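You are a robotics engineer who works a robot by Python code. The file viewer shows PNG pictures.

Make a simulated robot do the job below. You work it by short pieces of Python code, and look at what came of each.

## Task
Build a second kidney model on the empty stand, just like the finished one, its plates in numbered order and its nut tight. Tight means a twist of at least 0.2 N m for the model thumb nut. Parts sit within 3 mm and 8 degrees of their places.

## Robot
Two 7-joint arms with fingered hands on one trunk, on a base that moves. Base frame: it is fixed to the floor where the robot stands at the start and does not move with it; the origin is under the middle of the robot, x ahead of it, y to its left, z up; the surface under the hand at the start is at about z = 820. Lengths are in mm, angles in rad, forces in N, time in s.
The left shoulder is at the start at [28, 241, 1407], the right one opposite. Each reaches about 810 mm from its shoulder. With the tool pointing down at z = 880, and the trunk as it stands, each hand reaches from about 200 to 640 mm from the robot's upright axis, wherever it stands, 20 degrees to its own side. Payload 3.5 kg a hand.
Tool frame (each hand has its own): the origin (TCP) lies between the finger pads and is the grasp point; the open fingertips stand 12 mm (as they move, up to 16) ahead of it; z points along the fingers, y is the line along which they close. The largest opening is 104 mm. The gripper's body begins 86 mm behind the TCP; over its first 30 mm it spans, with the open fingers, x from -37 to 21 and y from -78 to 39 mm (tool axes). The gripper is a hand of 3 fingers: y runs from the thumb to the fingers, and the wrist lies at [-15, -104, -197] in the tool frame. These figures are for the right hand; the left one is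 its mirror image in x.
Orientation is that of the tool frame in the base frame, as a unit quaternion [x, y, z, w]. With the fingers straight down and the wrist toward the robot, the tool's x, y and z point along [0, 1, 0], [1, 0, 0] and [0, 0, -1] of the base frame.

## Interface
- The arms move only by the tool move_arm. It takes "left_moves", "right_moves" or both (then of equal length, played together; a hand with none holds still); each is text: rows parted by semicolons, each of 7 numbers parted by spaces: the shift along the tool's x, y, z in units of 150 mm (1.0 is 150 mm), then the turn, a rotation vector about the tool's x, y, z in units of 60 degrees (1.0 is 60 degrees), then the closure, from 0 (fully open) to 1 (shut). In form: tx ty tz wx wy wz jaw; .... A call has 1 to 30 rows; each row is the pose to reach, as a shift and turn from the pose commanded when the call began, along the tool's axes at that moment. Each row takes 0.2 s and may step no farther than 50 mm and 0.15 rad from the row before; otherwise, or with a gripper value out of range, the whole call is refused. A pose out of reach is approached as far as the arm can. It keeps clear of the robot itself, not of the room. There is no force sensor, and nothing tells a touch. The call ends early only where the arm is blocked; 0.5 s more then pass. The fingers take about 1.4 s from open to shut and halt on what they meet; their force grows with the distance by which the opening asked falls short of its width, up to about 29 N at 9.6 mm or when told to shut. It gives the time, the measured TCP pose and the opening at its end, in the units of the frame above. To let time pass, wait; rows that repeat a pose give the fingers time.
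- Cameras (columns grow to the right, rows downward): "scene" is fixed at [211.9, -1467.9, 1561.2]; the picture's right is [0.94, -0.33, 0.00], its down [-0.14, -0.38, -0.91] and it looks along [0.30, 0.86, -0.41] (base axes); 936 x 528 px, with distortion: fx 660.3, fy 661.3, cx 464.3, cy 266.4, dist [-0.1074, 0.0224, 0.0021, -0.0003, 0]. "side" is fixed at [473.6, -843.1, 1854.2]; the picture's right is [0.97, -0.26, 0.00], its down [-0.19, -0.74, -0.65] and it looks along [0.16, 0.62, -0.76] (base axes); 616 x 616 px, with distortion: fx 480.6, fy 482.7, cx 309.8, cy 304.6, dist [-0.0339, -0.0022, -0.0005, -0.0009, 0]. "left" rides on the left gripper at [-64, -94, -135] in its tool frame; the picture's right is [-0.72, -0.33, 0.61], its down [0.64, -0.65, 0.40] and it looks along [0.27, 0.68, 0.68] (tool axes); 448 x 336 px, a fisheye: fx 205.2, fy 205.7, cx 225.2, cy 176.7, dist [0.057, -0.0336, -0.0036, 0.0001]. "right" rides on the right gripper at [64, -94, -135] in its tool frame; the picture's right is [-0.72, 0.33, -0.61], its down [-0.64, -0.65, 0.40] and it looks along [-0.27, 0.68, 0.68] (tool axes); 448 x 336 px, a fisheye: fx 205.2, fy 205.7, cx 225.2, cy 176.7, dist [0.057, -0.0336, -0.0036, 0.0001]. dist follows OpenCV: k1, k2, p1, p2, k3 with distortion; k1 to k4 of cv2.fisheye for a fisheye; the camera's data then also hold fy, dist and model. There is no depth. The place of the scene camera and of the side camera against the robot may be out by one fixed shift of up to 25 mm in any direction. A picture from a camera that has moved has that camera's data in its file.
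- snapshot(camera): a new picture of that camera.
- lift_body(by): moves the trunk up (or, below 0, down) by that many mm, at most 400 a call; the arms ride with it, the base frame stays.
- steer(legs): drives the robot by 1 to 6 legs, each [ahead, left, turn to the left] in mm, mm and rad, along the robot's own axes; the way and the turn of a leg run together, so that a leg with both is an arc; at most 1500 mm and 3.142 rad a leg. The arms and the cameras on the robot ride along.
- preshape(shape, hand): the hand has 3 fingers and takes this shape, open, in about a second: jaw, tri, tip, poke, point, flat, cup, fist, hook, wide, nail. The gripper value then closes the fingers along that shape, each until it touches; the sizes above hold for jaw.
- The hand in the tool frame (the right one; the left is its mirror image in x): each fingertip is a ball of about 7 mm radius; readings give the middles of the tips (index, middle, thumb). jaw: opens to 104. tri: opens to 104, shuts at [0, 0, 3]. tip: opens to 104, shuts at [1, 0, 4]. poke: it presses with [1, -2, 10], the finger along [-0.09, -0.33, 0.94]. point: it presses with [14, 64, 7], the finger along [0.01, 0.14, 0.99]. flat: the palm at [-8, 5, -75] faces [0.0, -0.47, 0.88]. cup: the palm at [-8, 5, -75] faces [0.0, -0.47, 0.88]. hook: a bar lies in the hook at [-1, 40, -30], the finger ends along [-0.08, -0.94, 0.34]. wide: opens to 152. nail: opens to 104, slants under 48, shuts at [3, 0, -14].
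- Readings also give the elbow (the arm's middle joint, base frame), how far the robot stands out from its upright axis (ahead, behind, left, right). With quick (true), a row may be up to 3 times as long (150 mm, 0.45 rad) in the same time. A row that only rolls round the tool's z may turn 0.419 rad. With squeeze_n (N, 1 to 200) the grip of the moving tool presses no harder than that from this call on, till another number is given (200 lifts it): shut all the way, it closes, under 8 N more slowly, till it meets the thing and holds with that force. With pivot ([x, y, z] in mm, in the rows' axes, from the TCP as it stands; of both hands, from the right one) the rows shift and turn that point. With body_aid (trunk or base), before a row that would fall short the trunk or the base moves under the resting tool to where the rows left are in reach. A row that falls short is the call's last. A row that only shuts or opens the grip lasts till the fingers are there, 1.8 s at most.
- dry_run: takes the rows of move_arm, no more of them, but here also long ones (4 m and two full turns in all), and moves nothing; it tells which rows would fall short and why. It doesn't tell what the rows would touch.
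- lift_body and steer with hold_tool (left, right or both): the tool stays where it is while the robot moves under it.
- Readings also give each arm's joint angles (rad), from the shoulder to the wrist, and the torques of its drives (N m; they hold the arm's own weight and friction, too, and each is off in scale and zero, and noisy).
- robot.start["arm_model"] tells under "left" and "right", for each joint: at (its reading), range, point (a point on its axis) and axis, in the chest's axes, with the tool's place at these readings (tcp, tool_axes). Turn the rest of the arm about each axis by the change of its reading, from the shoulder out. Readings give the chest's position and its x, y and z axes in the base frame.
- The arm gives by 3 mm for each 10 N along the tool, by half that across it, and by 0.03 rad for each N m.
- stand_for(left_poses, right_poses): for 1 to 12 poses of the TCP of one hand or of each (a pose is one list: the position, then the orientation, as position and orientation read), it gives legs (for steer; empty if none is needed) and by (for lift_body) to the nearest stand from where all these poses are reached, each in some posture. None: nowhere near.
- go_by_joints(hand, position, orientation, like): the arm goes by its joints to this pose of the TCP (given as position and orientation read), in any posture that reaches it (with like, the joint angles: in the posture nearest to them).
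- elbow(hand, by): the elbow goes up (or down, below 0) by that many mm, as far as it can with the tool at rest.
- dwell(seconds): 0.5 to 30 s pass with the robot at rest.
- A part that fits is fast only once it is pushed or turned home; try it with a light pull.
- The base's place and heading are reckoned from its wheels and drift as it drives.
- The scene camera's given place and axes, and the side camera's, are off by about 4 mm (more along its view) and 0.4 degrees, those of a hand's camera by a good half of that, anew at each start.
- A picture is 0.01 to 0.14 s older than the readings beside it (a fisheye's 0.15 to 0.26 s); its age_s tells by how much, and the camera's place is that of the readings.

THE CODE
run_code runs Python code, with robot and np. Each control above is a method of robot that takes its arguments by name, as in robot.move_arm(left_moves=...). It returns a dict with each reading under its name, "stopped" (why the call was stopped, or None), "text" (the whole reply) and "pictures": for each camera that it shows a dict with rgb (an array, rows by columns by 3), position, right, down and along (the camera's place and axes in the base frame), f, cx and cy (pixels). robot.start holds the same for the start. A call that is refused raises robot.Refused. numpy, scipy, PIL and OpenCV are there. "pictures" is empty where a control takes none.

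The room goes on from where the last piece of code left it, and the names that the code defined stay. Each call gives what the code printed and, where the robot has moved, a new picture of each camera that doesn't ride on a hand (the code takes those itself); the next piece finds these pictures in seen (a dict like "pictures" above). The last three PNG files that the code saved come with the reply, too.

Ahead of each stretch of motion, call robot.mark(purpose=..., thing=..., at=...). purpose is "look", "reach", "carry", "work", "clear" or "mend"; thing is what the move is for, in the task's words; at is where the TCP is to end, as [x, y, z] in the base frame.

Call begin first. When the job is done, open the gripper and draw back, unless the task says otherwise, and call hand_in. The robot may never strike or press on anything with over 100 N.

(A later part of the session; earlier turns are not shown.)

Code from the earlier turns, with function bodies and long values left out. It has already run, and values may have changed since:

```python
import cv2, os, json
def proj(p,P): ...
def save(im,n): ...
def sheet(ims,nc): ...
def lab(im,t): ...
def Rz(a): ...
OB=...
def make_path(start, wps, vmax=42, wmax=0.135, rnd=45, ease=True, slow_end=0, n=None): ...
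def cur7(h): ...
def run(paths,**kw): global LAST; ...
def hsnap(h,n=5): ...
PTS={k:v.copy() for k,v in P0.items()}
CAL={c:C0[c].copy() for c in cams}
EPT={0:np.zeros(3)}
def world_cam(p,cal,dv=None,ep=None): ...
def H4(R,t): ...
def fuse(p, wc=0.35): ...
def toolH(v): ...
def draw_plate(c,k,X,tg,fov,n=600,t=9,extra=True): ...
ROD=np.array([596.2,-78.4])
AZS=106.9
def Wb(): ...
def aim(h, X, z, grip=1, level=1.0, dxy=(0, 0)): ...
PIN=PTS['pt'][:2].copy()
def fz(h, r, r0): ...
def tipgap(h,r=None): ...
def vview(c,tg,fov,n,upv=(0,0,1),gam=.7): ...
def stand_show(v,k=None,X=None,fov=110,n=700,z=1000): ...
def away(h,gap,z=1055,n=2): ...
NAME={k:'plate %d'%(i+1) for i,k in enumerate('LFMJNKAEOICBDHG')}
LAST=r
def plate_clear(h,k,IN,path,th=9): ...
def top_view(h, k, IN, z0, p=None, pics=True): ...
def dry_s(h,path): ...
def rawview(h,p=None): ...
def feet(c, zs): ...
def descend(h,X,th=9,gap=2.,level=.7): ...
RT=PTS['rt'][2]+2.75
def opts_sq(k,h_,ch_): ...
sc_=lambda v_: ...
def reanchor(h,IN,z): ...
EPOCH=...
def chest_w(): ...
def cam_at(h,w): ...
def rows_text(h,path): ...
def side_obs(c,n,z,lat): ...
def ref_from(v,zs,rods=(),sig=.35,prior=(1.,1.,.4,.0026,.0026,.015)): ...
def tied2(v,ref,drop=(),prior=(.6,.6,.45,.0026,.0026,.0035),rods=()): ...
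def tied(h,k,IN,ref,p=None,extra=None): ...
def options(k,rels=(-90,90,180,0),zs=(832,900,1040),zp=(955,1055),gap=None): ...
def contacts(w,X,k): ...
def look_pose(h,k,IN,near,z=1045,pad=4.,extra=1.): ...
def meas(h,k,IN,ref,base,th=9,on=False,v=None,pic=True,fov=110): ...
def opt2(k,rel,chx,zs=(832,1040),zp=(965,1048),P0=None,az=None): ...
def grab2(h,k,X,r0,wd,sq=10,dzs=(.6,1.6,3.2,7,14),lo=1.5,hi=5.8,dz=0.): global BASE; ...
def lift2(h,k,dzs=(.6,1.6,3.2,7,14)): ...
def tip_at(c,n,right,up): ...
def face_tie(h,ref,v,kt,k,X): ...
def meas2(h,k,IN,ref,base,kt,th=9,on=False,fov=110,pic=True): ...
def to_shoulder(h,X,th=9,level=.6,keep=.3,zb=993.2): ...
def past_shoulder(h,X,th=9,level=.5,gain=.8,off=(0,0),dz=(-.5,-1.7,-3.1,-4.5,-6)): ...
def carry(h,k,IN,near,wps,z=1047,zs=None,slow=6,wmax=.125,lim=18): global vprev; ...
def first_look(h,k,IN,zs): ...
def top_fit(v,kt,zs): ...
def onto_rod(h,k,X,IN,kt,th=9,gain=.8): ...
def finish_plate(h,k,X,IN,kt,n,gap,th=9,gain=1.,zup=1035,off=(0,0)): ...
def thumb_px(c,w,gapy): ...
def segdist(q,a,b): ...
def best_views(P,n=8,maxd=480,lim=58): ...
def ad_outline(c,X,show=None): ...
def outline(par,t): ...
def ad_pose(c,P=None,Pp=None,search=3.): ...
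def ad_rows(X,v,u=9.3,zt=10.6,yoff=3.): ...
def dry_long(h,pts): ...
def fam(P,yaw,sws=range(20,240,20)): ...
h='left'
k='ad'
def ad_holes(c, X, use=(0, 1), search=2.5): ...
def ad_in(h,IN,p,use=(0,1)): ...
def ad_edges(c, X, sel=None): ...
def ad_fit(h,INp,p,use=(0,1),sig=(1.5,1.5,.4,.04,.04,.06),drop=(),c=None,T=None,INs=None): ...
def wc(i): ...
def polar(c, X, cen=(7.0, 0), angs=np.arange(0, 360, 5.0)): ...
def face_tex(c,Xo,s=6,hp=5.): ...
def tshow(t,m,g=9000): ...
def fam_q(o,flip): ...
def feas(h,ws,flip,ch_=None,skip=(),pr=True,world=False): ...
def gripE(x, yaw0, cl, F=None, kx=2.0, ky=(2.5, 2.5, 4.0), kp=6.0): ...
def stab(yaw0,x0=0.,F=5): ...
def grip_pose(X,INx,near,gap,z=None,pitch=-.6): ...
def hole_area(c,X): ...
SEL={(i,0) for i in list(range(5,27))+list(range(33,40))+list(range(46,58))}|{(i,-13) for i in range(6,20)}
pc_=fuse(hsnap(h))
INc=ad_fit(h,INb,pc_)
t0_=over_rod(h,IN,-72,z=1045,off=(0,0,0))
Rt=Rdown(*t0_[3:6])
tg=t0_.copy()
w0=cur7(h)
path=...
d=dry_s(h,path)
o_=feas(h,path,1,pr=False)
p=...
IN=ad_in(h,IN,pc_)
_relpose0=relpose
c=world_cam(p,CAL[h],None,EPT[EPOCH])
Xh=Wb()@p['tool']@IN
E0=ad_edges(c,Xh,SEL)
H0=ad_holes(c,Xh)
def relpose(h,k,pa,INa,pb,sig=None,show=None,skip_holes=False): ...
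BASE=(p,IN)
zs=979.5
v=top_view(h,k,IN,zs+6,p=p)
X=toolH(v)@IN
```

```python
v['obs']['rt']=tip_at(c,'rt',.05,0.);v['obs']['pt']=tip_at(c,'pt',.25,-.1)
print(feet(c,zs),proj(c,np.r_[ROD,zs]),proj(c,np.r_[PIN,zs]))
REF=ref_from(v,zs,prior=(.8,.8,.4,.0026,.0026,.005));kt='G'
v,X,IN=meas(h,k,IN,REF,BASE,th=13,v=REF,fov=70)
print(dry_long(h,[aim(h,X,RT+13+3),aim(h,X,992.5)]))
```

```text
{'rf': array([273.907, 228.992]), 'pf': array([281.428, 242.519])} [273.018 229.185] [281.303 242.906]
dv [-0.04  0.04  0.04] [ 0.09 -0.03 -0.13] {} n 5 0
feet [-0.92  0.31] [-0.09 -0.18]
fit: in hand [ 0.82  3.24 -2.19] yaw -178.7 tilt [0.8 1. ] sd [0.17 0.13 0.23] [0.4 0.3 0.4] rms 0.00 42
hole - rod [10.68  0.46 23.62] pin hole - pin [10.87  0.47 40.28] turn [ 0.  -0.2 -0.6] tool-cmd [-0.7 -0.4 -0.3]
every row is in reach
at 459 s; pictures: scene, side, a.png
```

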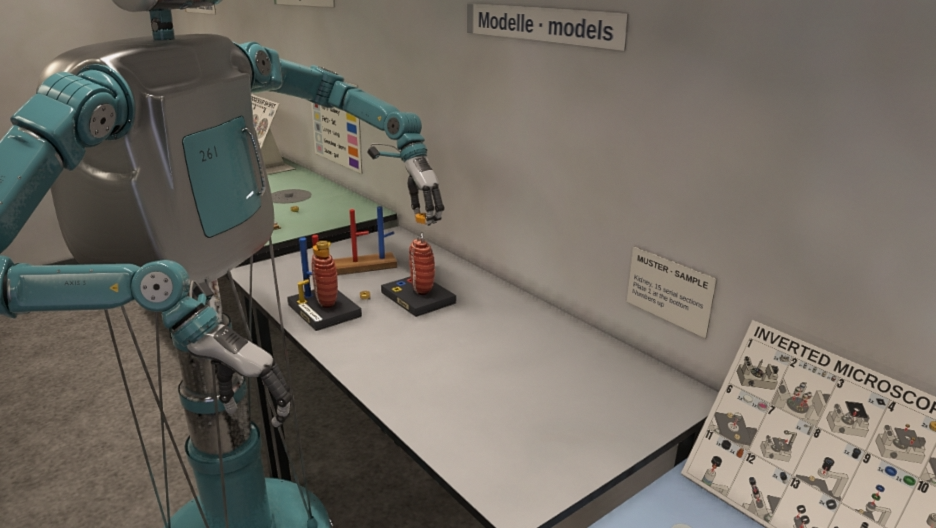

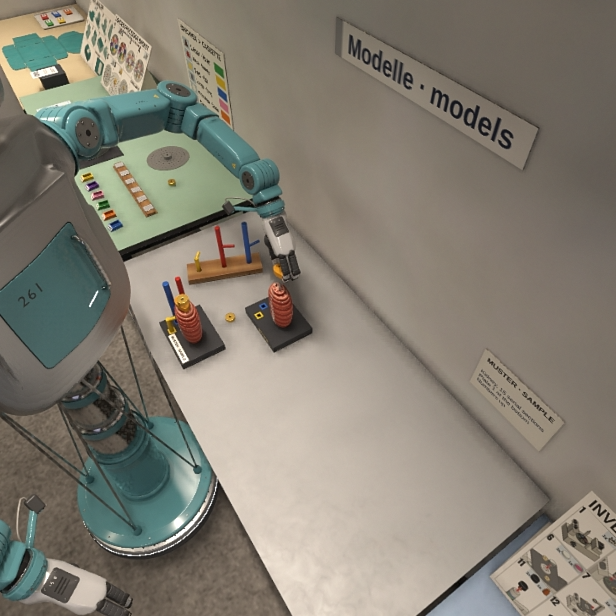

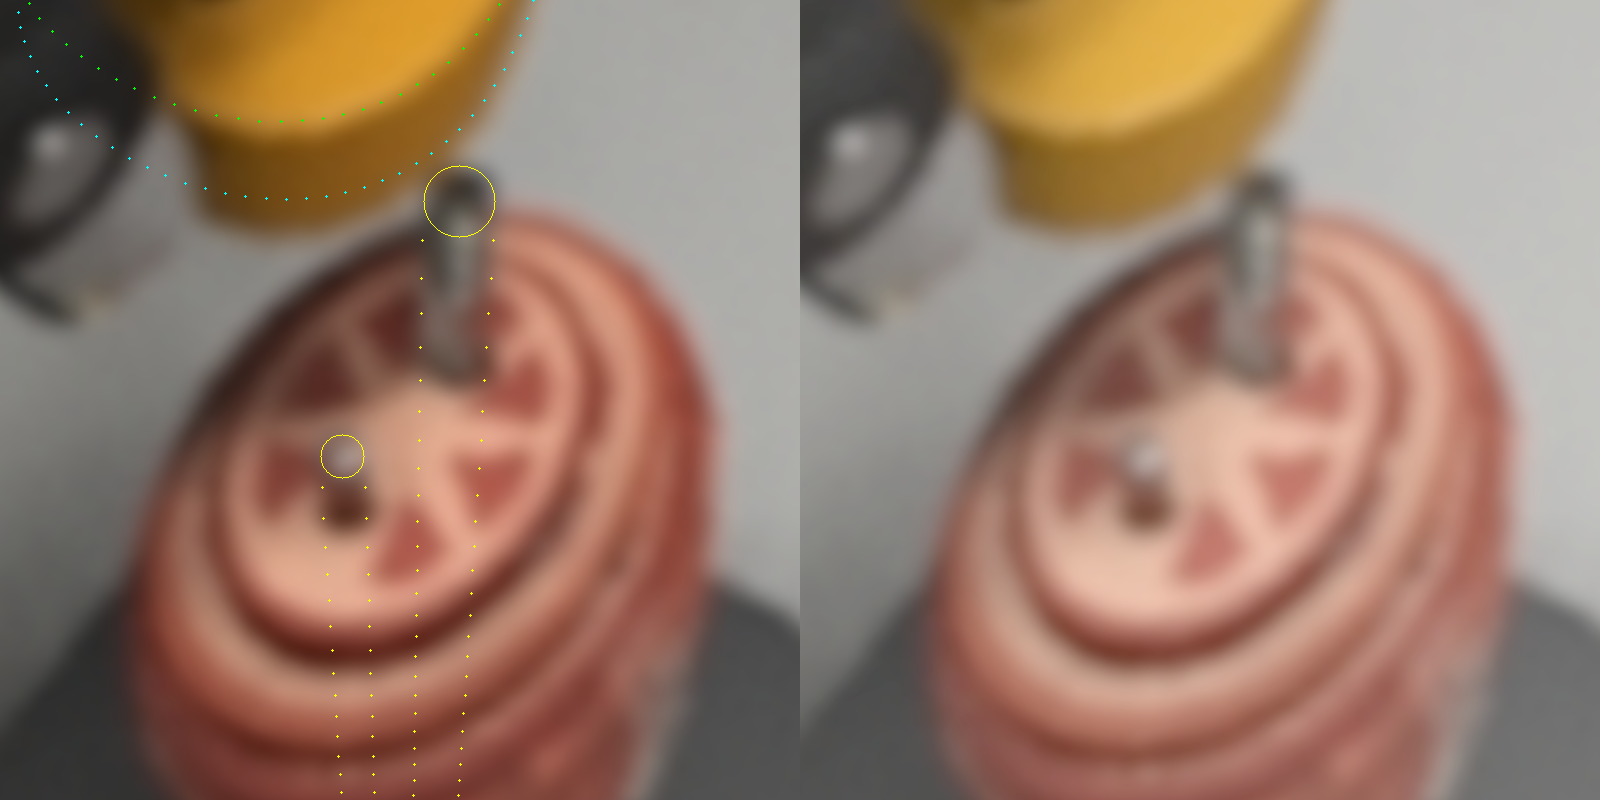

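```python
REF['skip']=['rf']
r=descend(h,X,13,gap=2.8);v,X,IN2=meas2(h,k,IN,REF,BASE,kt,th=13,fov=80)
```

```text
t460.1 left pos [ 588.7  -67.  1020.8] err [-0.  -0.4 -0.7] rot err [ 0.16 -0.07  0.02] gap 39.6 swivel 90 q [0.19, 1.29, -0.56, 1.91, -1.79, 0.67, 2.83] tips [[-6.6, 25.9, 4.2], [10.3, 23.8, 4.3], [-0.9, -31.0, 2.5]]
Traceback (most recent call last):
  File "code227", line 20, in rods_seen
    return [('rt',*o) for o in rod_obs(c,ROD,z0,z1,3)]+[('pt',*o) for o in rod_obs(c,PIN,z0,min(z1,987),2)]
                                                                           ~~~~~~~^^^^^^^^^^^^^^^^^^^^^^^^
  File "code38", line 23, in rod_obs
    o,rt=rod_centre(c,xy,z0,z1,rad);out=[]
         ~~~~~~~~~~^^^^^^^^^^^^^^^^
  File "code35", line 4, in rod_centre
    im,g,zs,rt=rod_profile(c,xy,z0,z1,9,8);im=im.astype(float);out=[]
               ~~~~~~~~~~~^^^^^^^^^^^^^^^^
  File "code27", line 17, in rod_profile
    return cv2.remap(c['rgb'],uv[...,0],uv[...,1],cv2.INTER_CUBIC),g,zs,rt
           ~~~~~~~~~^^^^^^^^^^^^^^^^^^^^^^^^^^^^^^^^^^^^^^^^^^^^^^
cv2.error: OpenCV(4.12.0) /io/opencv/modules/imgproc/src/imgwarp.cpp:1703: error: (-215:Assertion failed) !_map1.empty() in function 'remap'
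at 460 s; pictures: scene, side
```

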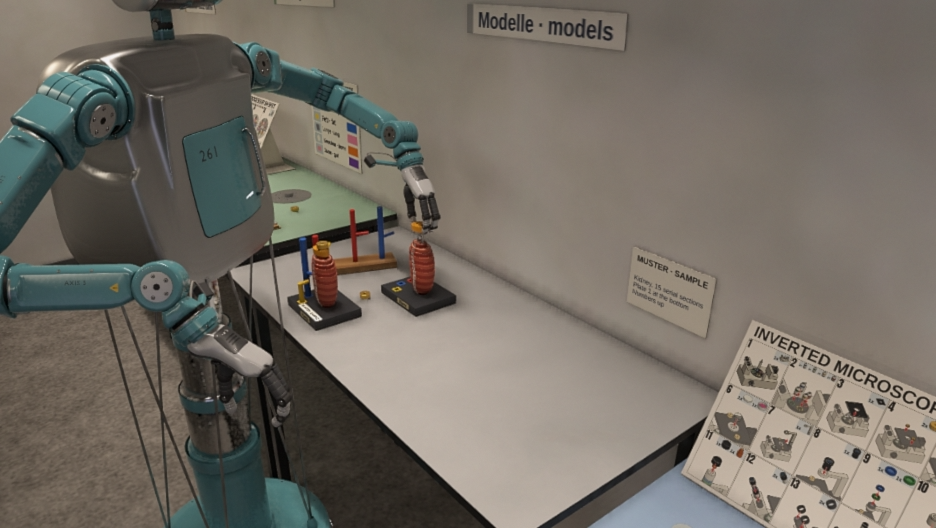

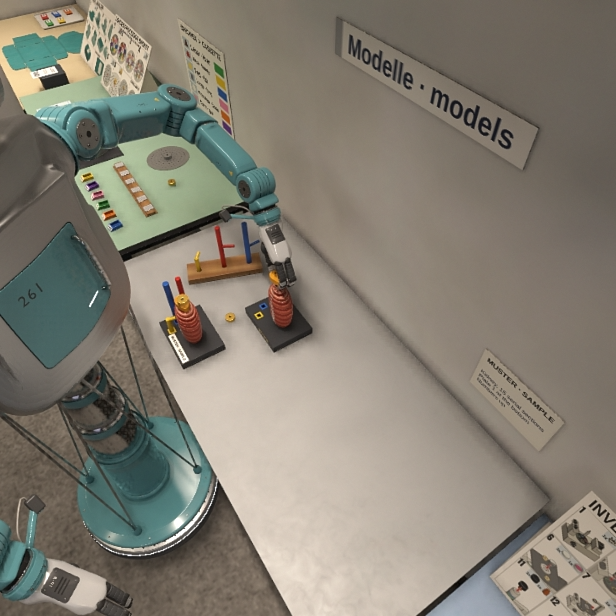

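```python
rods_seen=lambda c,k,X,z0:[]
v,X,IN2=meas2(h,k,IN,REF,BASE,kt,th=13,fov=80)
```

```text
dv [ 0.15 -0.5   0.39] [ 0.08  0.08 -0.02] {} n 4 0
face tie px [0.1  0.17] n 578 rms 0.017
dv [ 0.14 -0.64  0.47] [ 0.12  0.09 -0.01] {} n 5 0
fit: in hand [ 0.41  3.13 -2.83] yaw -178.6 tilt [1.4 0.9] sd [0.29 0.21 0.39] [0.5 0.4 0.4] rms 0.49 42
hole - rod [-0.18 -0.21  3.84] pin hole - pin [-0.22 -0.27 20.55] turn [-0.1  0.7  0.2] tool-cmd [-0.3 -0.6  0.1]
at 460 s; pictures: a.png
```

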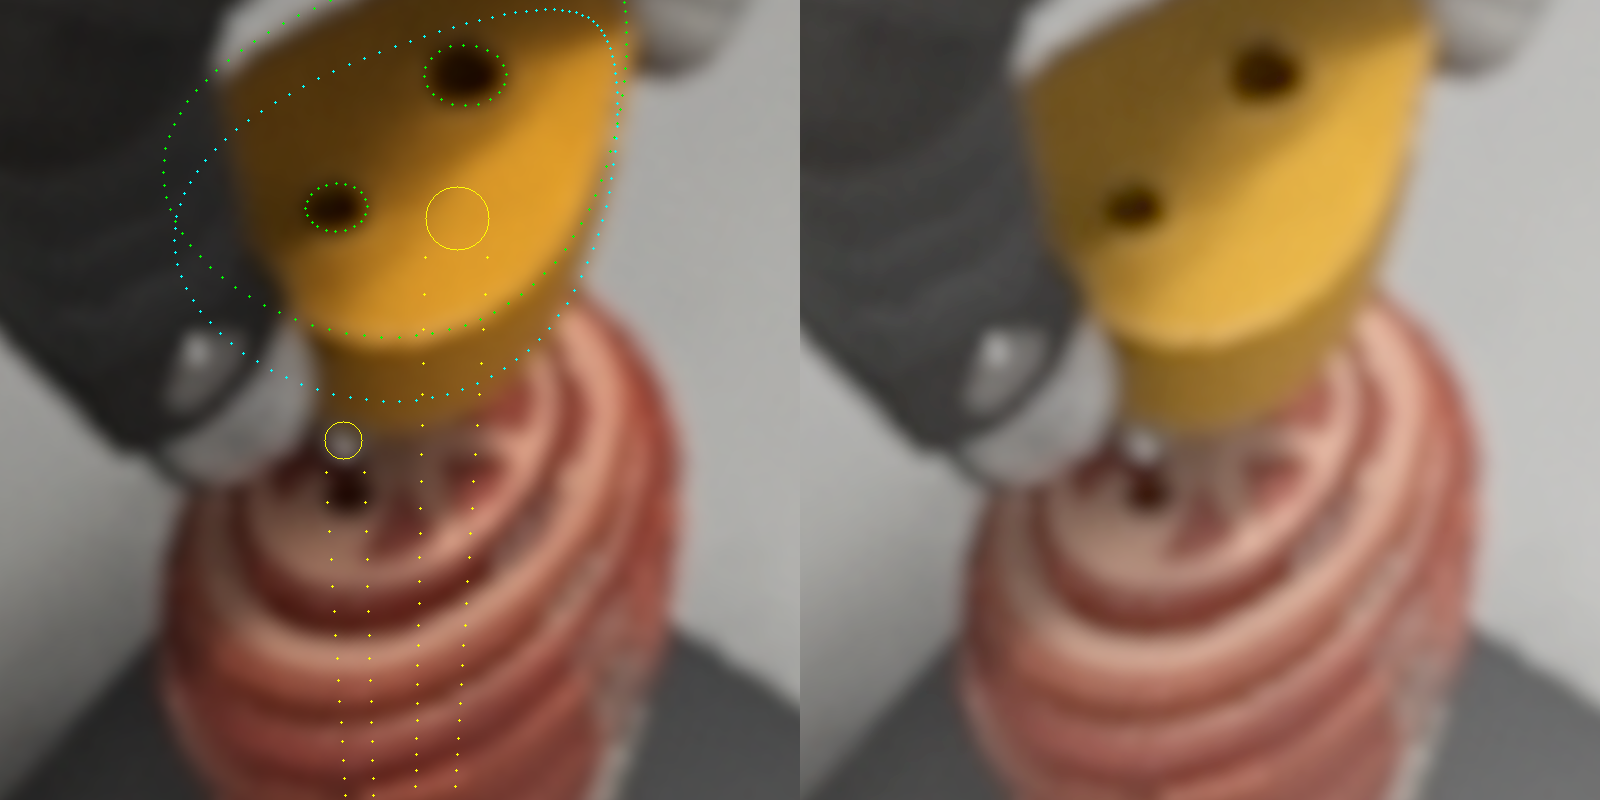

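```python
INm=IN.copy();INm[:3,3]=(IN[:3,3]+IN2[:3,3])/2;X=toolH(v)@INm
_rp1=relpose
def relpose(h,k,pa,INa,pb,sig=None,show=None,skip_holes=False):
    if k!='ad': return _relpose0(h,k,pa,INa,pb,skip_holes=skip_holes)
    return ad_fit(h,INa,pb,use=(1,) if skip_holes else (0,1),sig=(.6,.6,.15,.015,.015,.03))
v,X,IN2=onto_rod(h,k,X,INm,kt,th=13)
```

```text
t461.4 left pos [ 586.8  -67.  1012.8] err [-1.8 -0.6 -1. ] rot err [0.13 0.01 0.01] gap 39.6 swivel 90 q [0.19, 1.27, -0.57, 1.89, -1.8, 0.66, 2.82] tips [[-6.6, 25.9, 4.2], [10.3, 23.8, 4.3], [0.4, -31.3, 3.1]]
force [-0.3  0.4  0.9]
dv [0.1  0.06 0.08] [ 0.03 -0.02 -0.04] {} n 3 0
face tie px [0.83 0.41] n 344 rms 0.018
dv [ 0.62 -0.4   0.63] [ 0.16  0.13 -0.01] {} n 4 0
fit: in hand [ 0.99  3.41 -2.42] yaw -179.2 tilt [1.6 0.8] sd [0.23 0.2  0.29] [0.5 0.4 0.6] rms 0.66 42
hole - rod [ 0.01 -0.15 -3.95] pin hole - pin [ 0.17 -0.15 12.74] turn [-0.2  0.9 -0.5] tool-cmd [-0.6 -0.5  0.5]
t462.7 left pos [ 588.1  -67.  1002.5] err [-0.3 -0.6 -0.8] rot err [-0.15 -0.17  0.01] gap 39.6 swivel 90 q [0.17, 1.26, -0.58, 1.88, -1.84, 0.63, 2.83] tips [[-6.6, 25.9, 4.2], [10.3, 23.8, 4.3], [0.4, -31.3, 3.1]]
force [ 1.  -0.9 -2.1]
dv [-0.2  -0.13 -0.  ] [-0.02  0.04  0.01] {} n 3 0
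face tie px [-0.09  0.29] n 82 rms 0.014
dv [-0.38 -0.35  0.  ] [ 0.04  0.   -0.01] {} n 4 0
fit: in hand [ 0.95  3.28 -2.63] yaw -178.8 tilt [1.7 0.9] sd [0.3  0.23 0.4 ] [0.6 0.4 0.6] rms 0.61 42
hole - rod [ -0.38   0.05 -15.5 ] pin hole - pin [-0.5  -0.03  1.1 ] turn [-0.3  0.2  0.4] tool-cmd [-0.8 -0.5 -0.8]
at 463 s; pictures: scene, side, a.png
```

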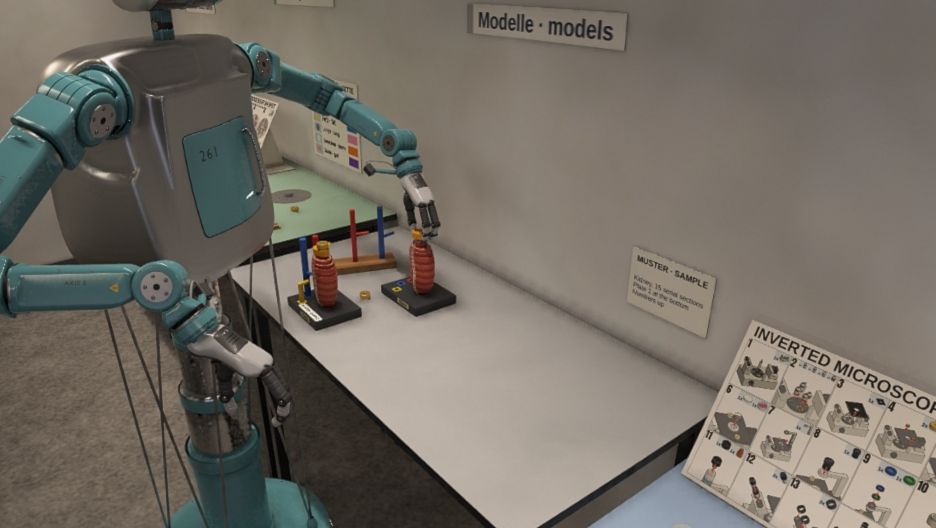

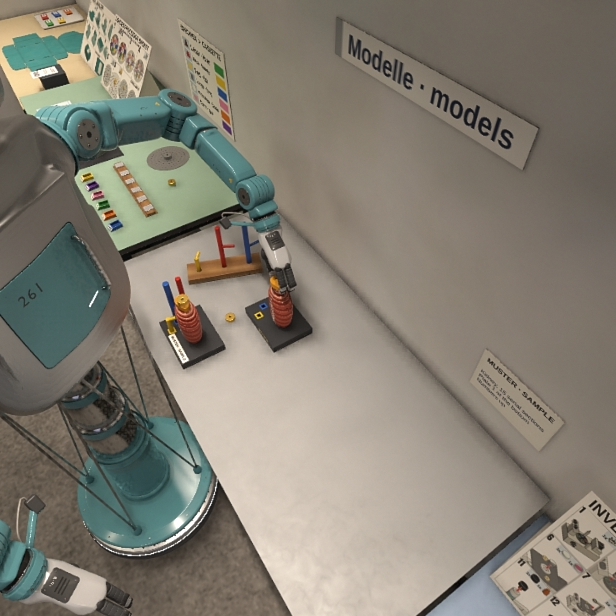

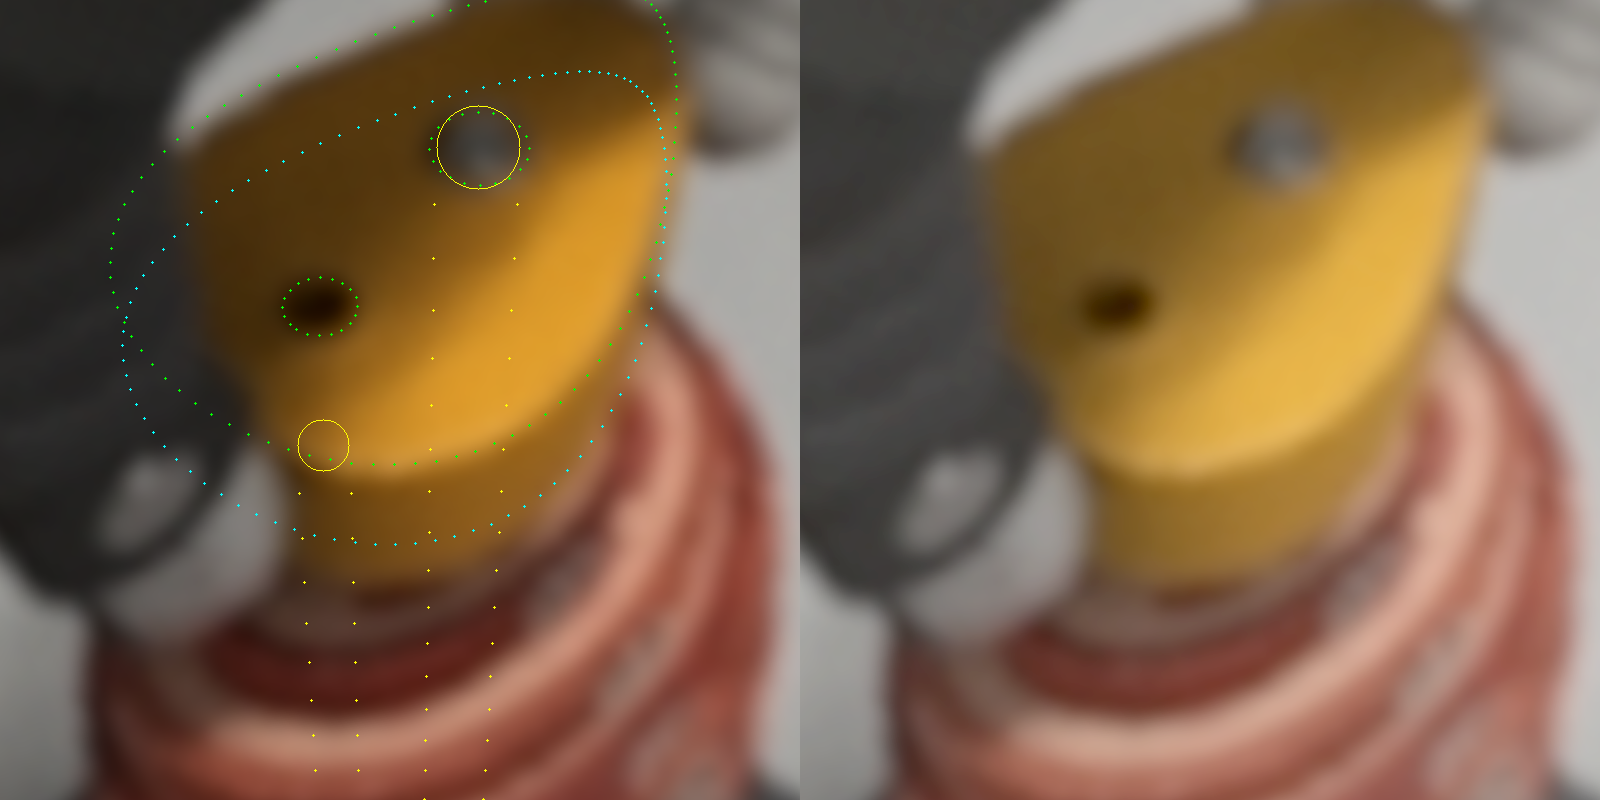

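```python
z0_=X[2,3];F=past_shoulder(h,X,th=13,gain=.8,off=np.array([-.19,-.2]));v,X,IN3=meas2(h,k,IN2,REF,BASE,kt,th=13,on=True,fov=70);print(z0_-X[2,3])
```

```text
t464.0 left pos [587.  -67.1 996.1] err [-1.5 -0.4 -1.2] rot err [ 0.18 -0.22 -0.25] gap 39.4 swivel 89 q [0.17, 1.24, -0.59, 1.87, -1.85, 0.63, 2.82] tips [[-6.6, 25.9, 4.2], [11.0, 22.5, 2.6], [0.4, -31.3, 3.1]]
force [ 0.6  0.1 -0.4]
dv [ 0.51 -0.2   0.19] [ 0.01 -0.1  -0.08] {} n 3 0
face tie px [0. 0.] n 5 rms 0.000
dv [ 0.51 -0.2   0.19] [ 0.01 -0.1  -0.08] {} n 4 0
fit: in hand [ 0.82  3.07 -2.64] yaw -178.0 tilt [1.7 0.8] sd [0.32 0.24 0.43] [0.6 0.4 0.6] rms 0.71 42
hole - rod [ -0.1   -0.08 -21.04] pin hole - pin [-0.27 -0.18 -4.4 ] turn [-0.1 -0.1  0.6] tool-cmd [-0.5 -0.6 -0.3]
5.537344601345694
at 464 s; pictures: scene, side, a.png
```

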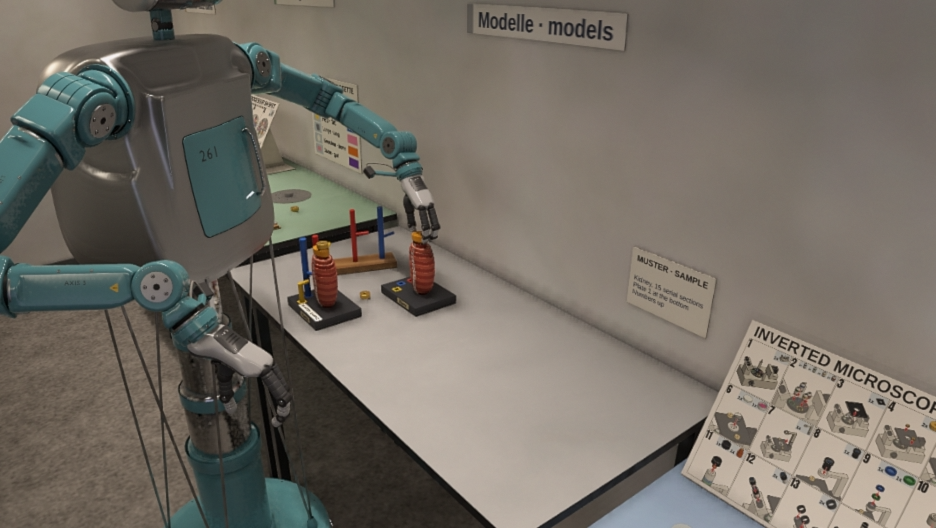

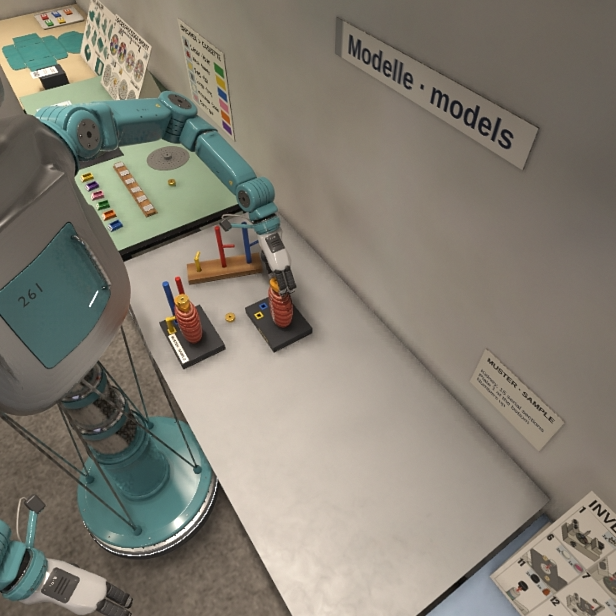

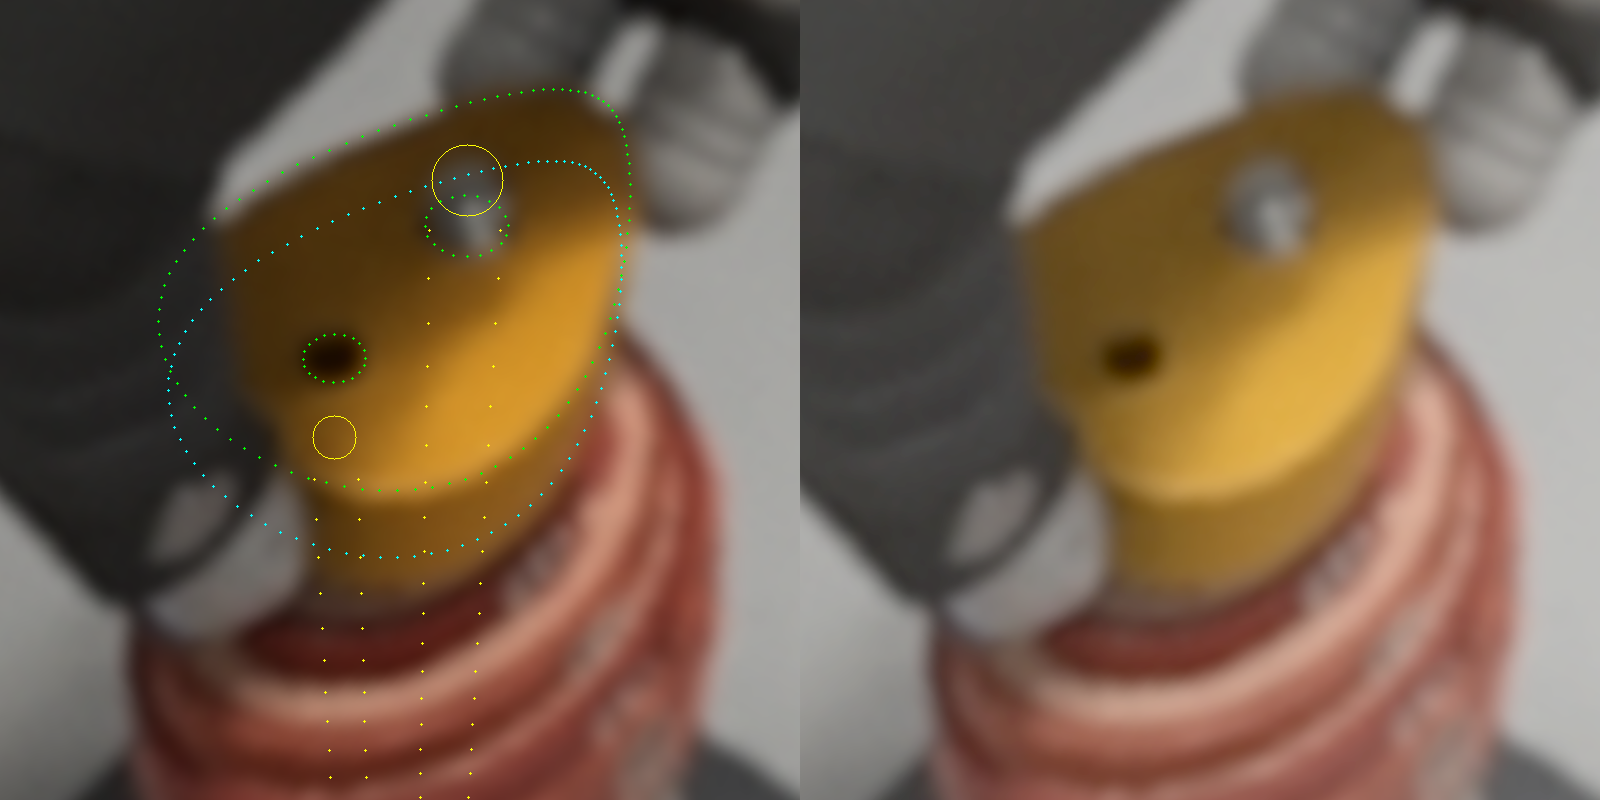

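```python
r0=LAST;w=cur7(h);r=run({h:np.array([w-np.r_[0,0,d,0,0,0,0] for d in(2,4.6,6.1,6.5)])});F=fz(h,r,r0);v,X,IN4=meas2(h,k,IN3,REF,BASE,kt,th=13,on=True,fov=70,pic=False);print(F,X[2,3])
if abs(F[2])<6 and X[2,3]<994.5:
    op,up_=away(h,56,1032,2);up_[4:6]=0;robot.mark(purpose='clear',thing=NAME[k],at=[float(x) for x in up_[:3]])
    r=run({h:np.vstack([op,make_path(op[-1],[up_],slow_end=3)])});vAd=rawview(h);c=vAd['c'];Xs=H4(Rz(np.radians(AZS)),[*ROD,992.5])
    save(sheet([draw_plate(c,'ad',Xs,np.r_[ROD,990],90,800,t=13,extra=False),vview(c,np.r_[ROD,990],90,800)],2),'a.png');save(cv2.resize(vAd['p']['rgb'],None,fx=3,fy=3,interpolation=cv2.INTER_CUBIC),'b.png')
```

```text
t465.0 left pos [588.2 -66.8 991.5] err [-0.3 -0.1  0.7] rot err [ 0.18 -0.22 -0.25] gap 39.4 swivel 89 q [0.17, 1.23, -0.59, 1.85, -1.85, 0.63, 2.8] tips [[-6.6, 25.9, 4.2], [11.0, 22.5, 2.6], [0.4, -31.3, 3.1]]
dv [-0.03 -0.29  0.09] [-0.03  0.    0.  ] {} n 3 0
no face OpenCV(4.12.0) /io/opencv/modules/imgproc/src/imgwarp.cpp:1703: error: (-215:Assertion failed) !_map1.empty() in function 'remap'

fit: in hand [ 0.96  3.37 -2.36] yaw -178.2 tilt [1.3 0.6] sd [0.19 0.18 0.24] [0.5 0.4 0.6] rms 0.62 40
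hole - rod [  0.37  -0.2  -27.44] pin hole - pin [  0.25  -0.29 -10.88] turn [-0.3 -0.4  0.5] tool-cmd [-0.4 -0.4  0. ]
[-0.7  0.3  1.3] 993.2312002648721
t467.3 left pos [ 588.   -67.  1032.1] err [-0.5 -0.3  0.1] rot err [ 0.16 -0.32 -0.04] gap 55.8 swivel 89 q [0.21, 1.3, -0.55, 1.93, -1.78, 0.71, 2.85] tips [[-6.6, 34.6, 3.6], [12.6, 35.1, 3.9], [-0.5, -35.6, 3.4]]
at 467 s; pictures: scene, side, a.png, b.png
```

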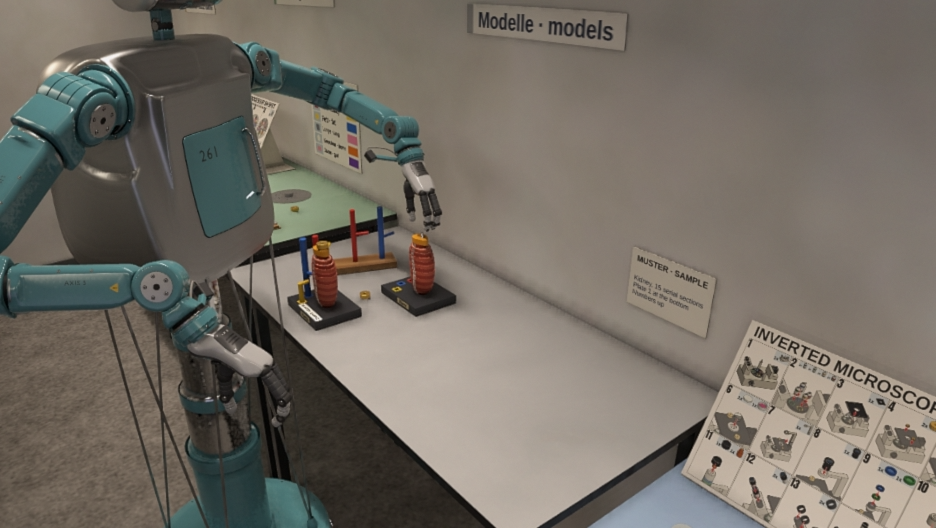

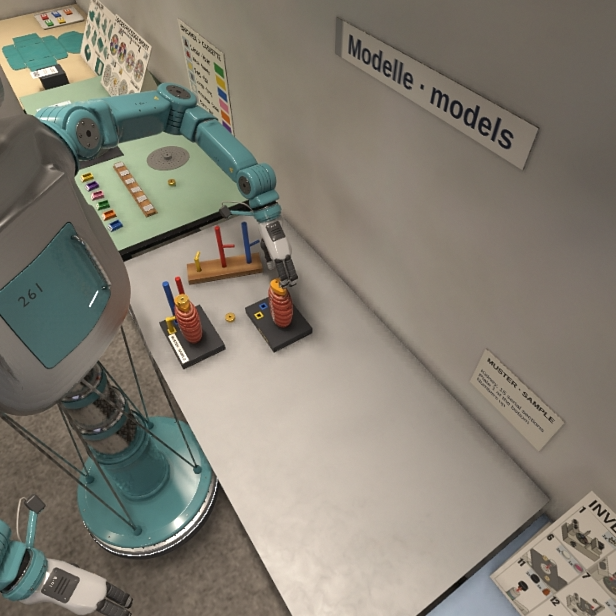

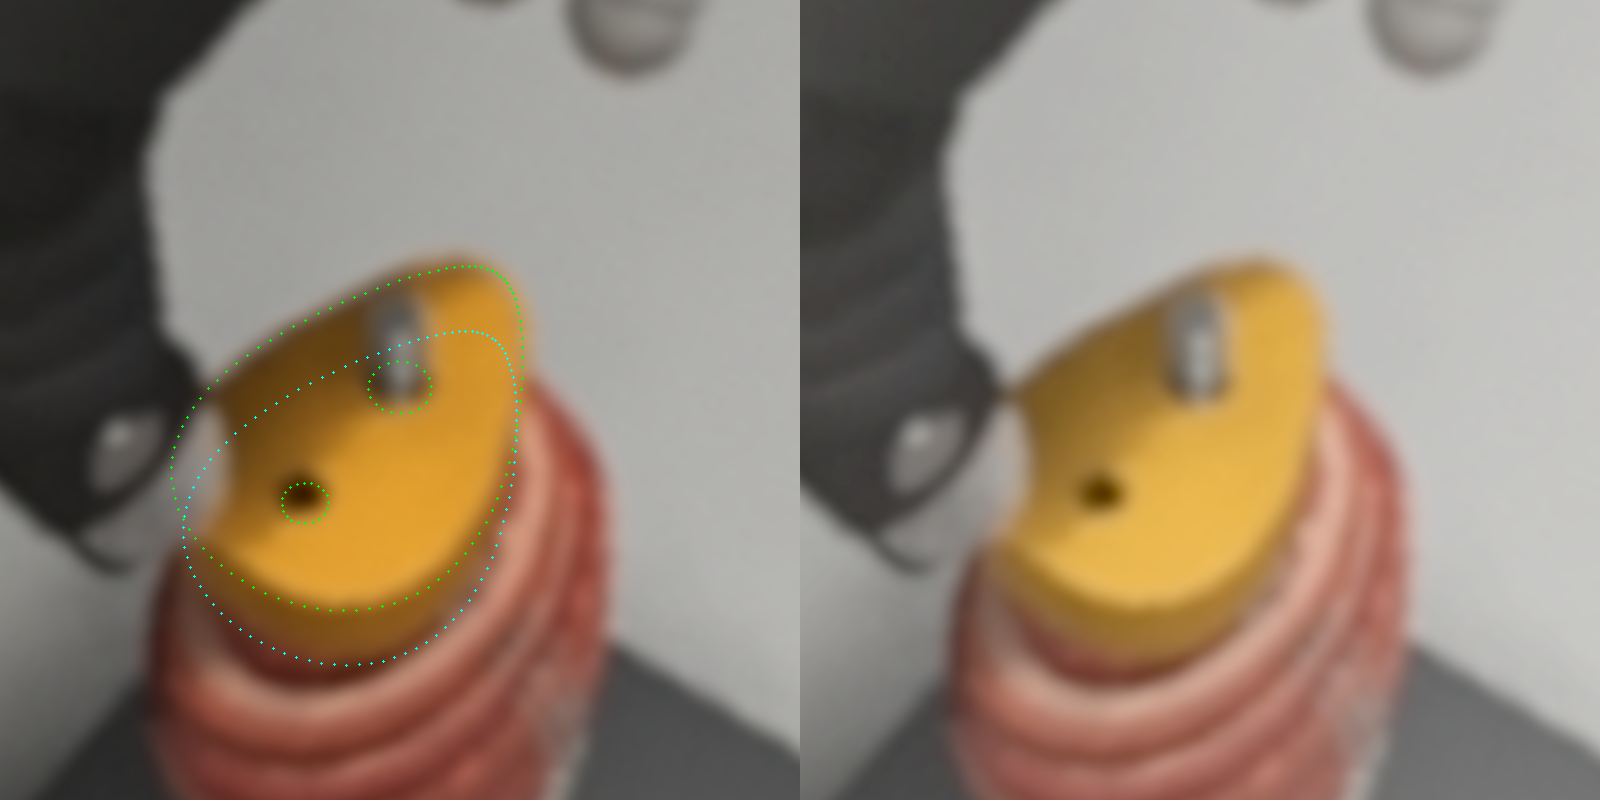

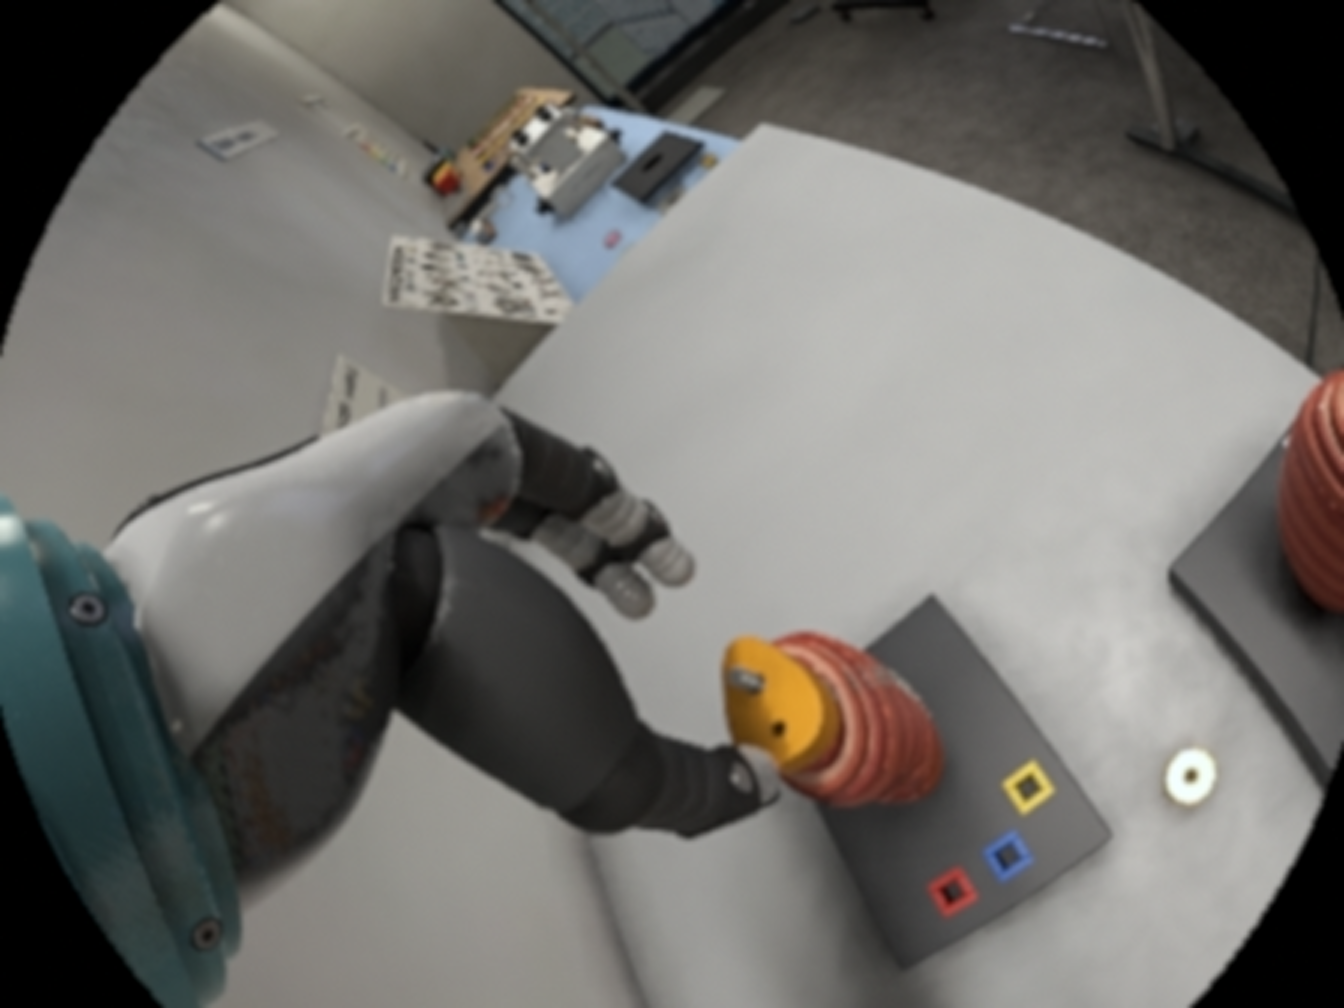

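```python
OB['adren']=((ROD[0]+1.5,ROD[1]-4.6,980),(ROD[0]-4,ROD[1]+12,980),17)
Pn=PTS['nut']-[0,0,5];bv=best_views(Pn,maxd=330,lim=62);print([(int(b[0]),b[1]) for b in bv[:30]])
sel=[];
for b in bv:
    a=(Pn-b[3]['position'])/b[0]
    if all(a@s[1]<.985 for s in sel): sel.append((b,a))
ims=[lab(vview(b[3],Pn,50,380),'%d d%d el%d'%(b[1],b[0],np.degrees(np.arcsin(-a[2])))) for b,a in sel[:15]];save(sheet(ims,5),'a.png')
Pn=PTS['snut']-[0,0,8];bv=best_views(Pn,maxd=330,lim=62);sel=[]
for b in bv:
    a=(Pn-b[3]['position'])/b[0]
    if all(a@s[1]<.985 for s in sel): sel.append((b,a))
ims=[lab(vview(b[3],Pn,70,380),'%d d%d el%d'%(b[1],b[0],np.degrees(np.arcsin(-a[2])))) for b,a in sel[:15]];save(sheet(ims,5),'b.png')
```

```text
[(160, 20), (160, 22), (161, 21), (181, 19), (184, 23), (241, 93), (247, 56), (247, 57), (249, 197), (249, 74), (249, 9), (252, 173), (252, 174), (258, 176), (258, 175), (262, 172), (268, 4), (269, 8), (277, 3), (293, 268), (297, 92), (297, 72), (297, 71), (298, 267), (299, 196), (302, 195), (303, 69), (304, 192), (304, 266), (305, 193)]
at 467 s; pictures: a.png, b.png
```

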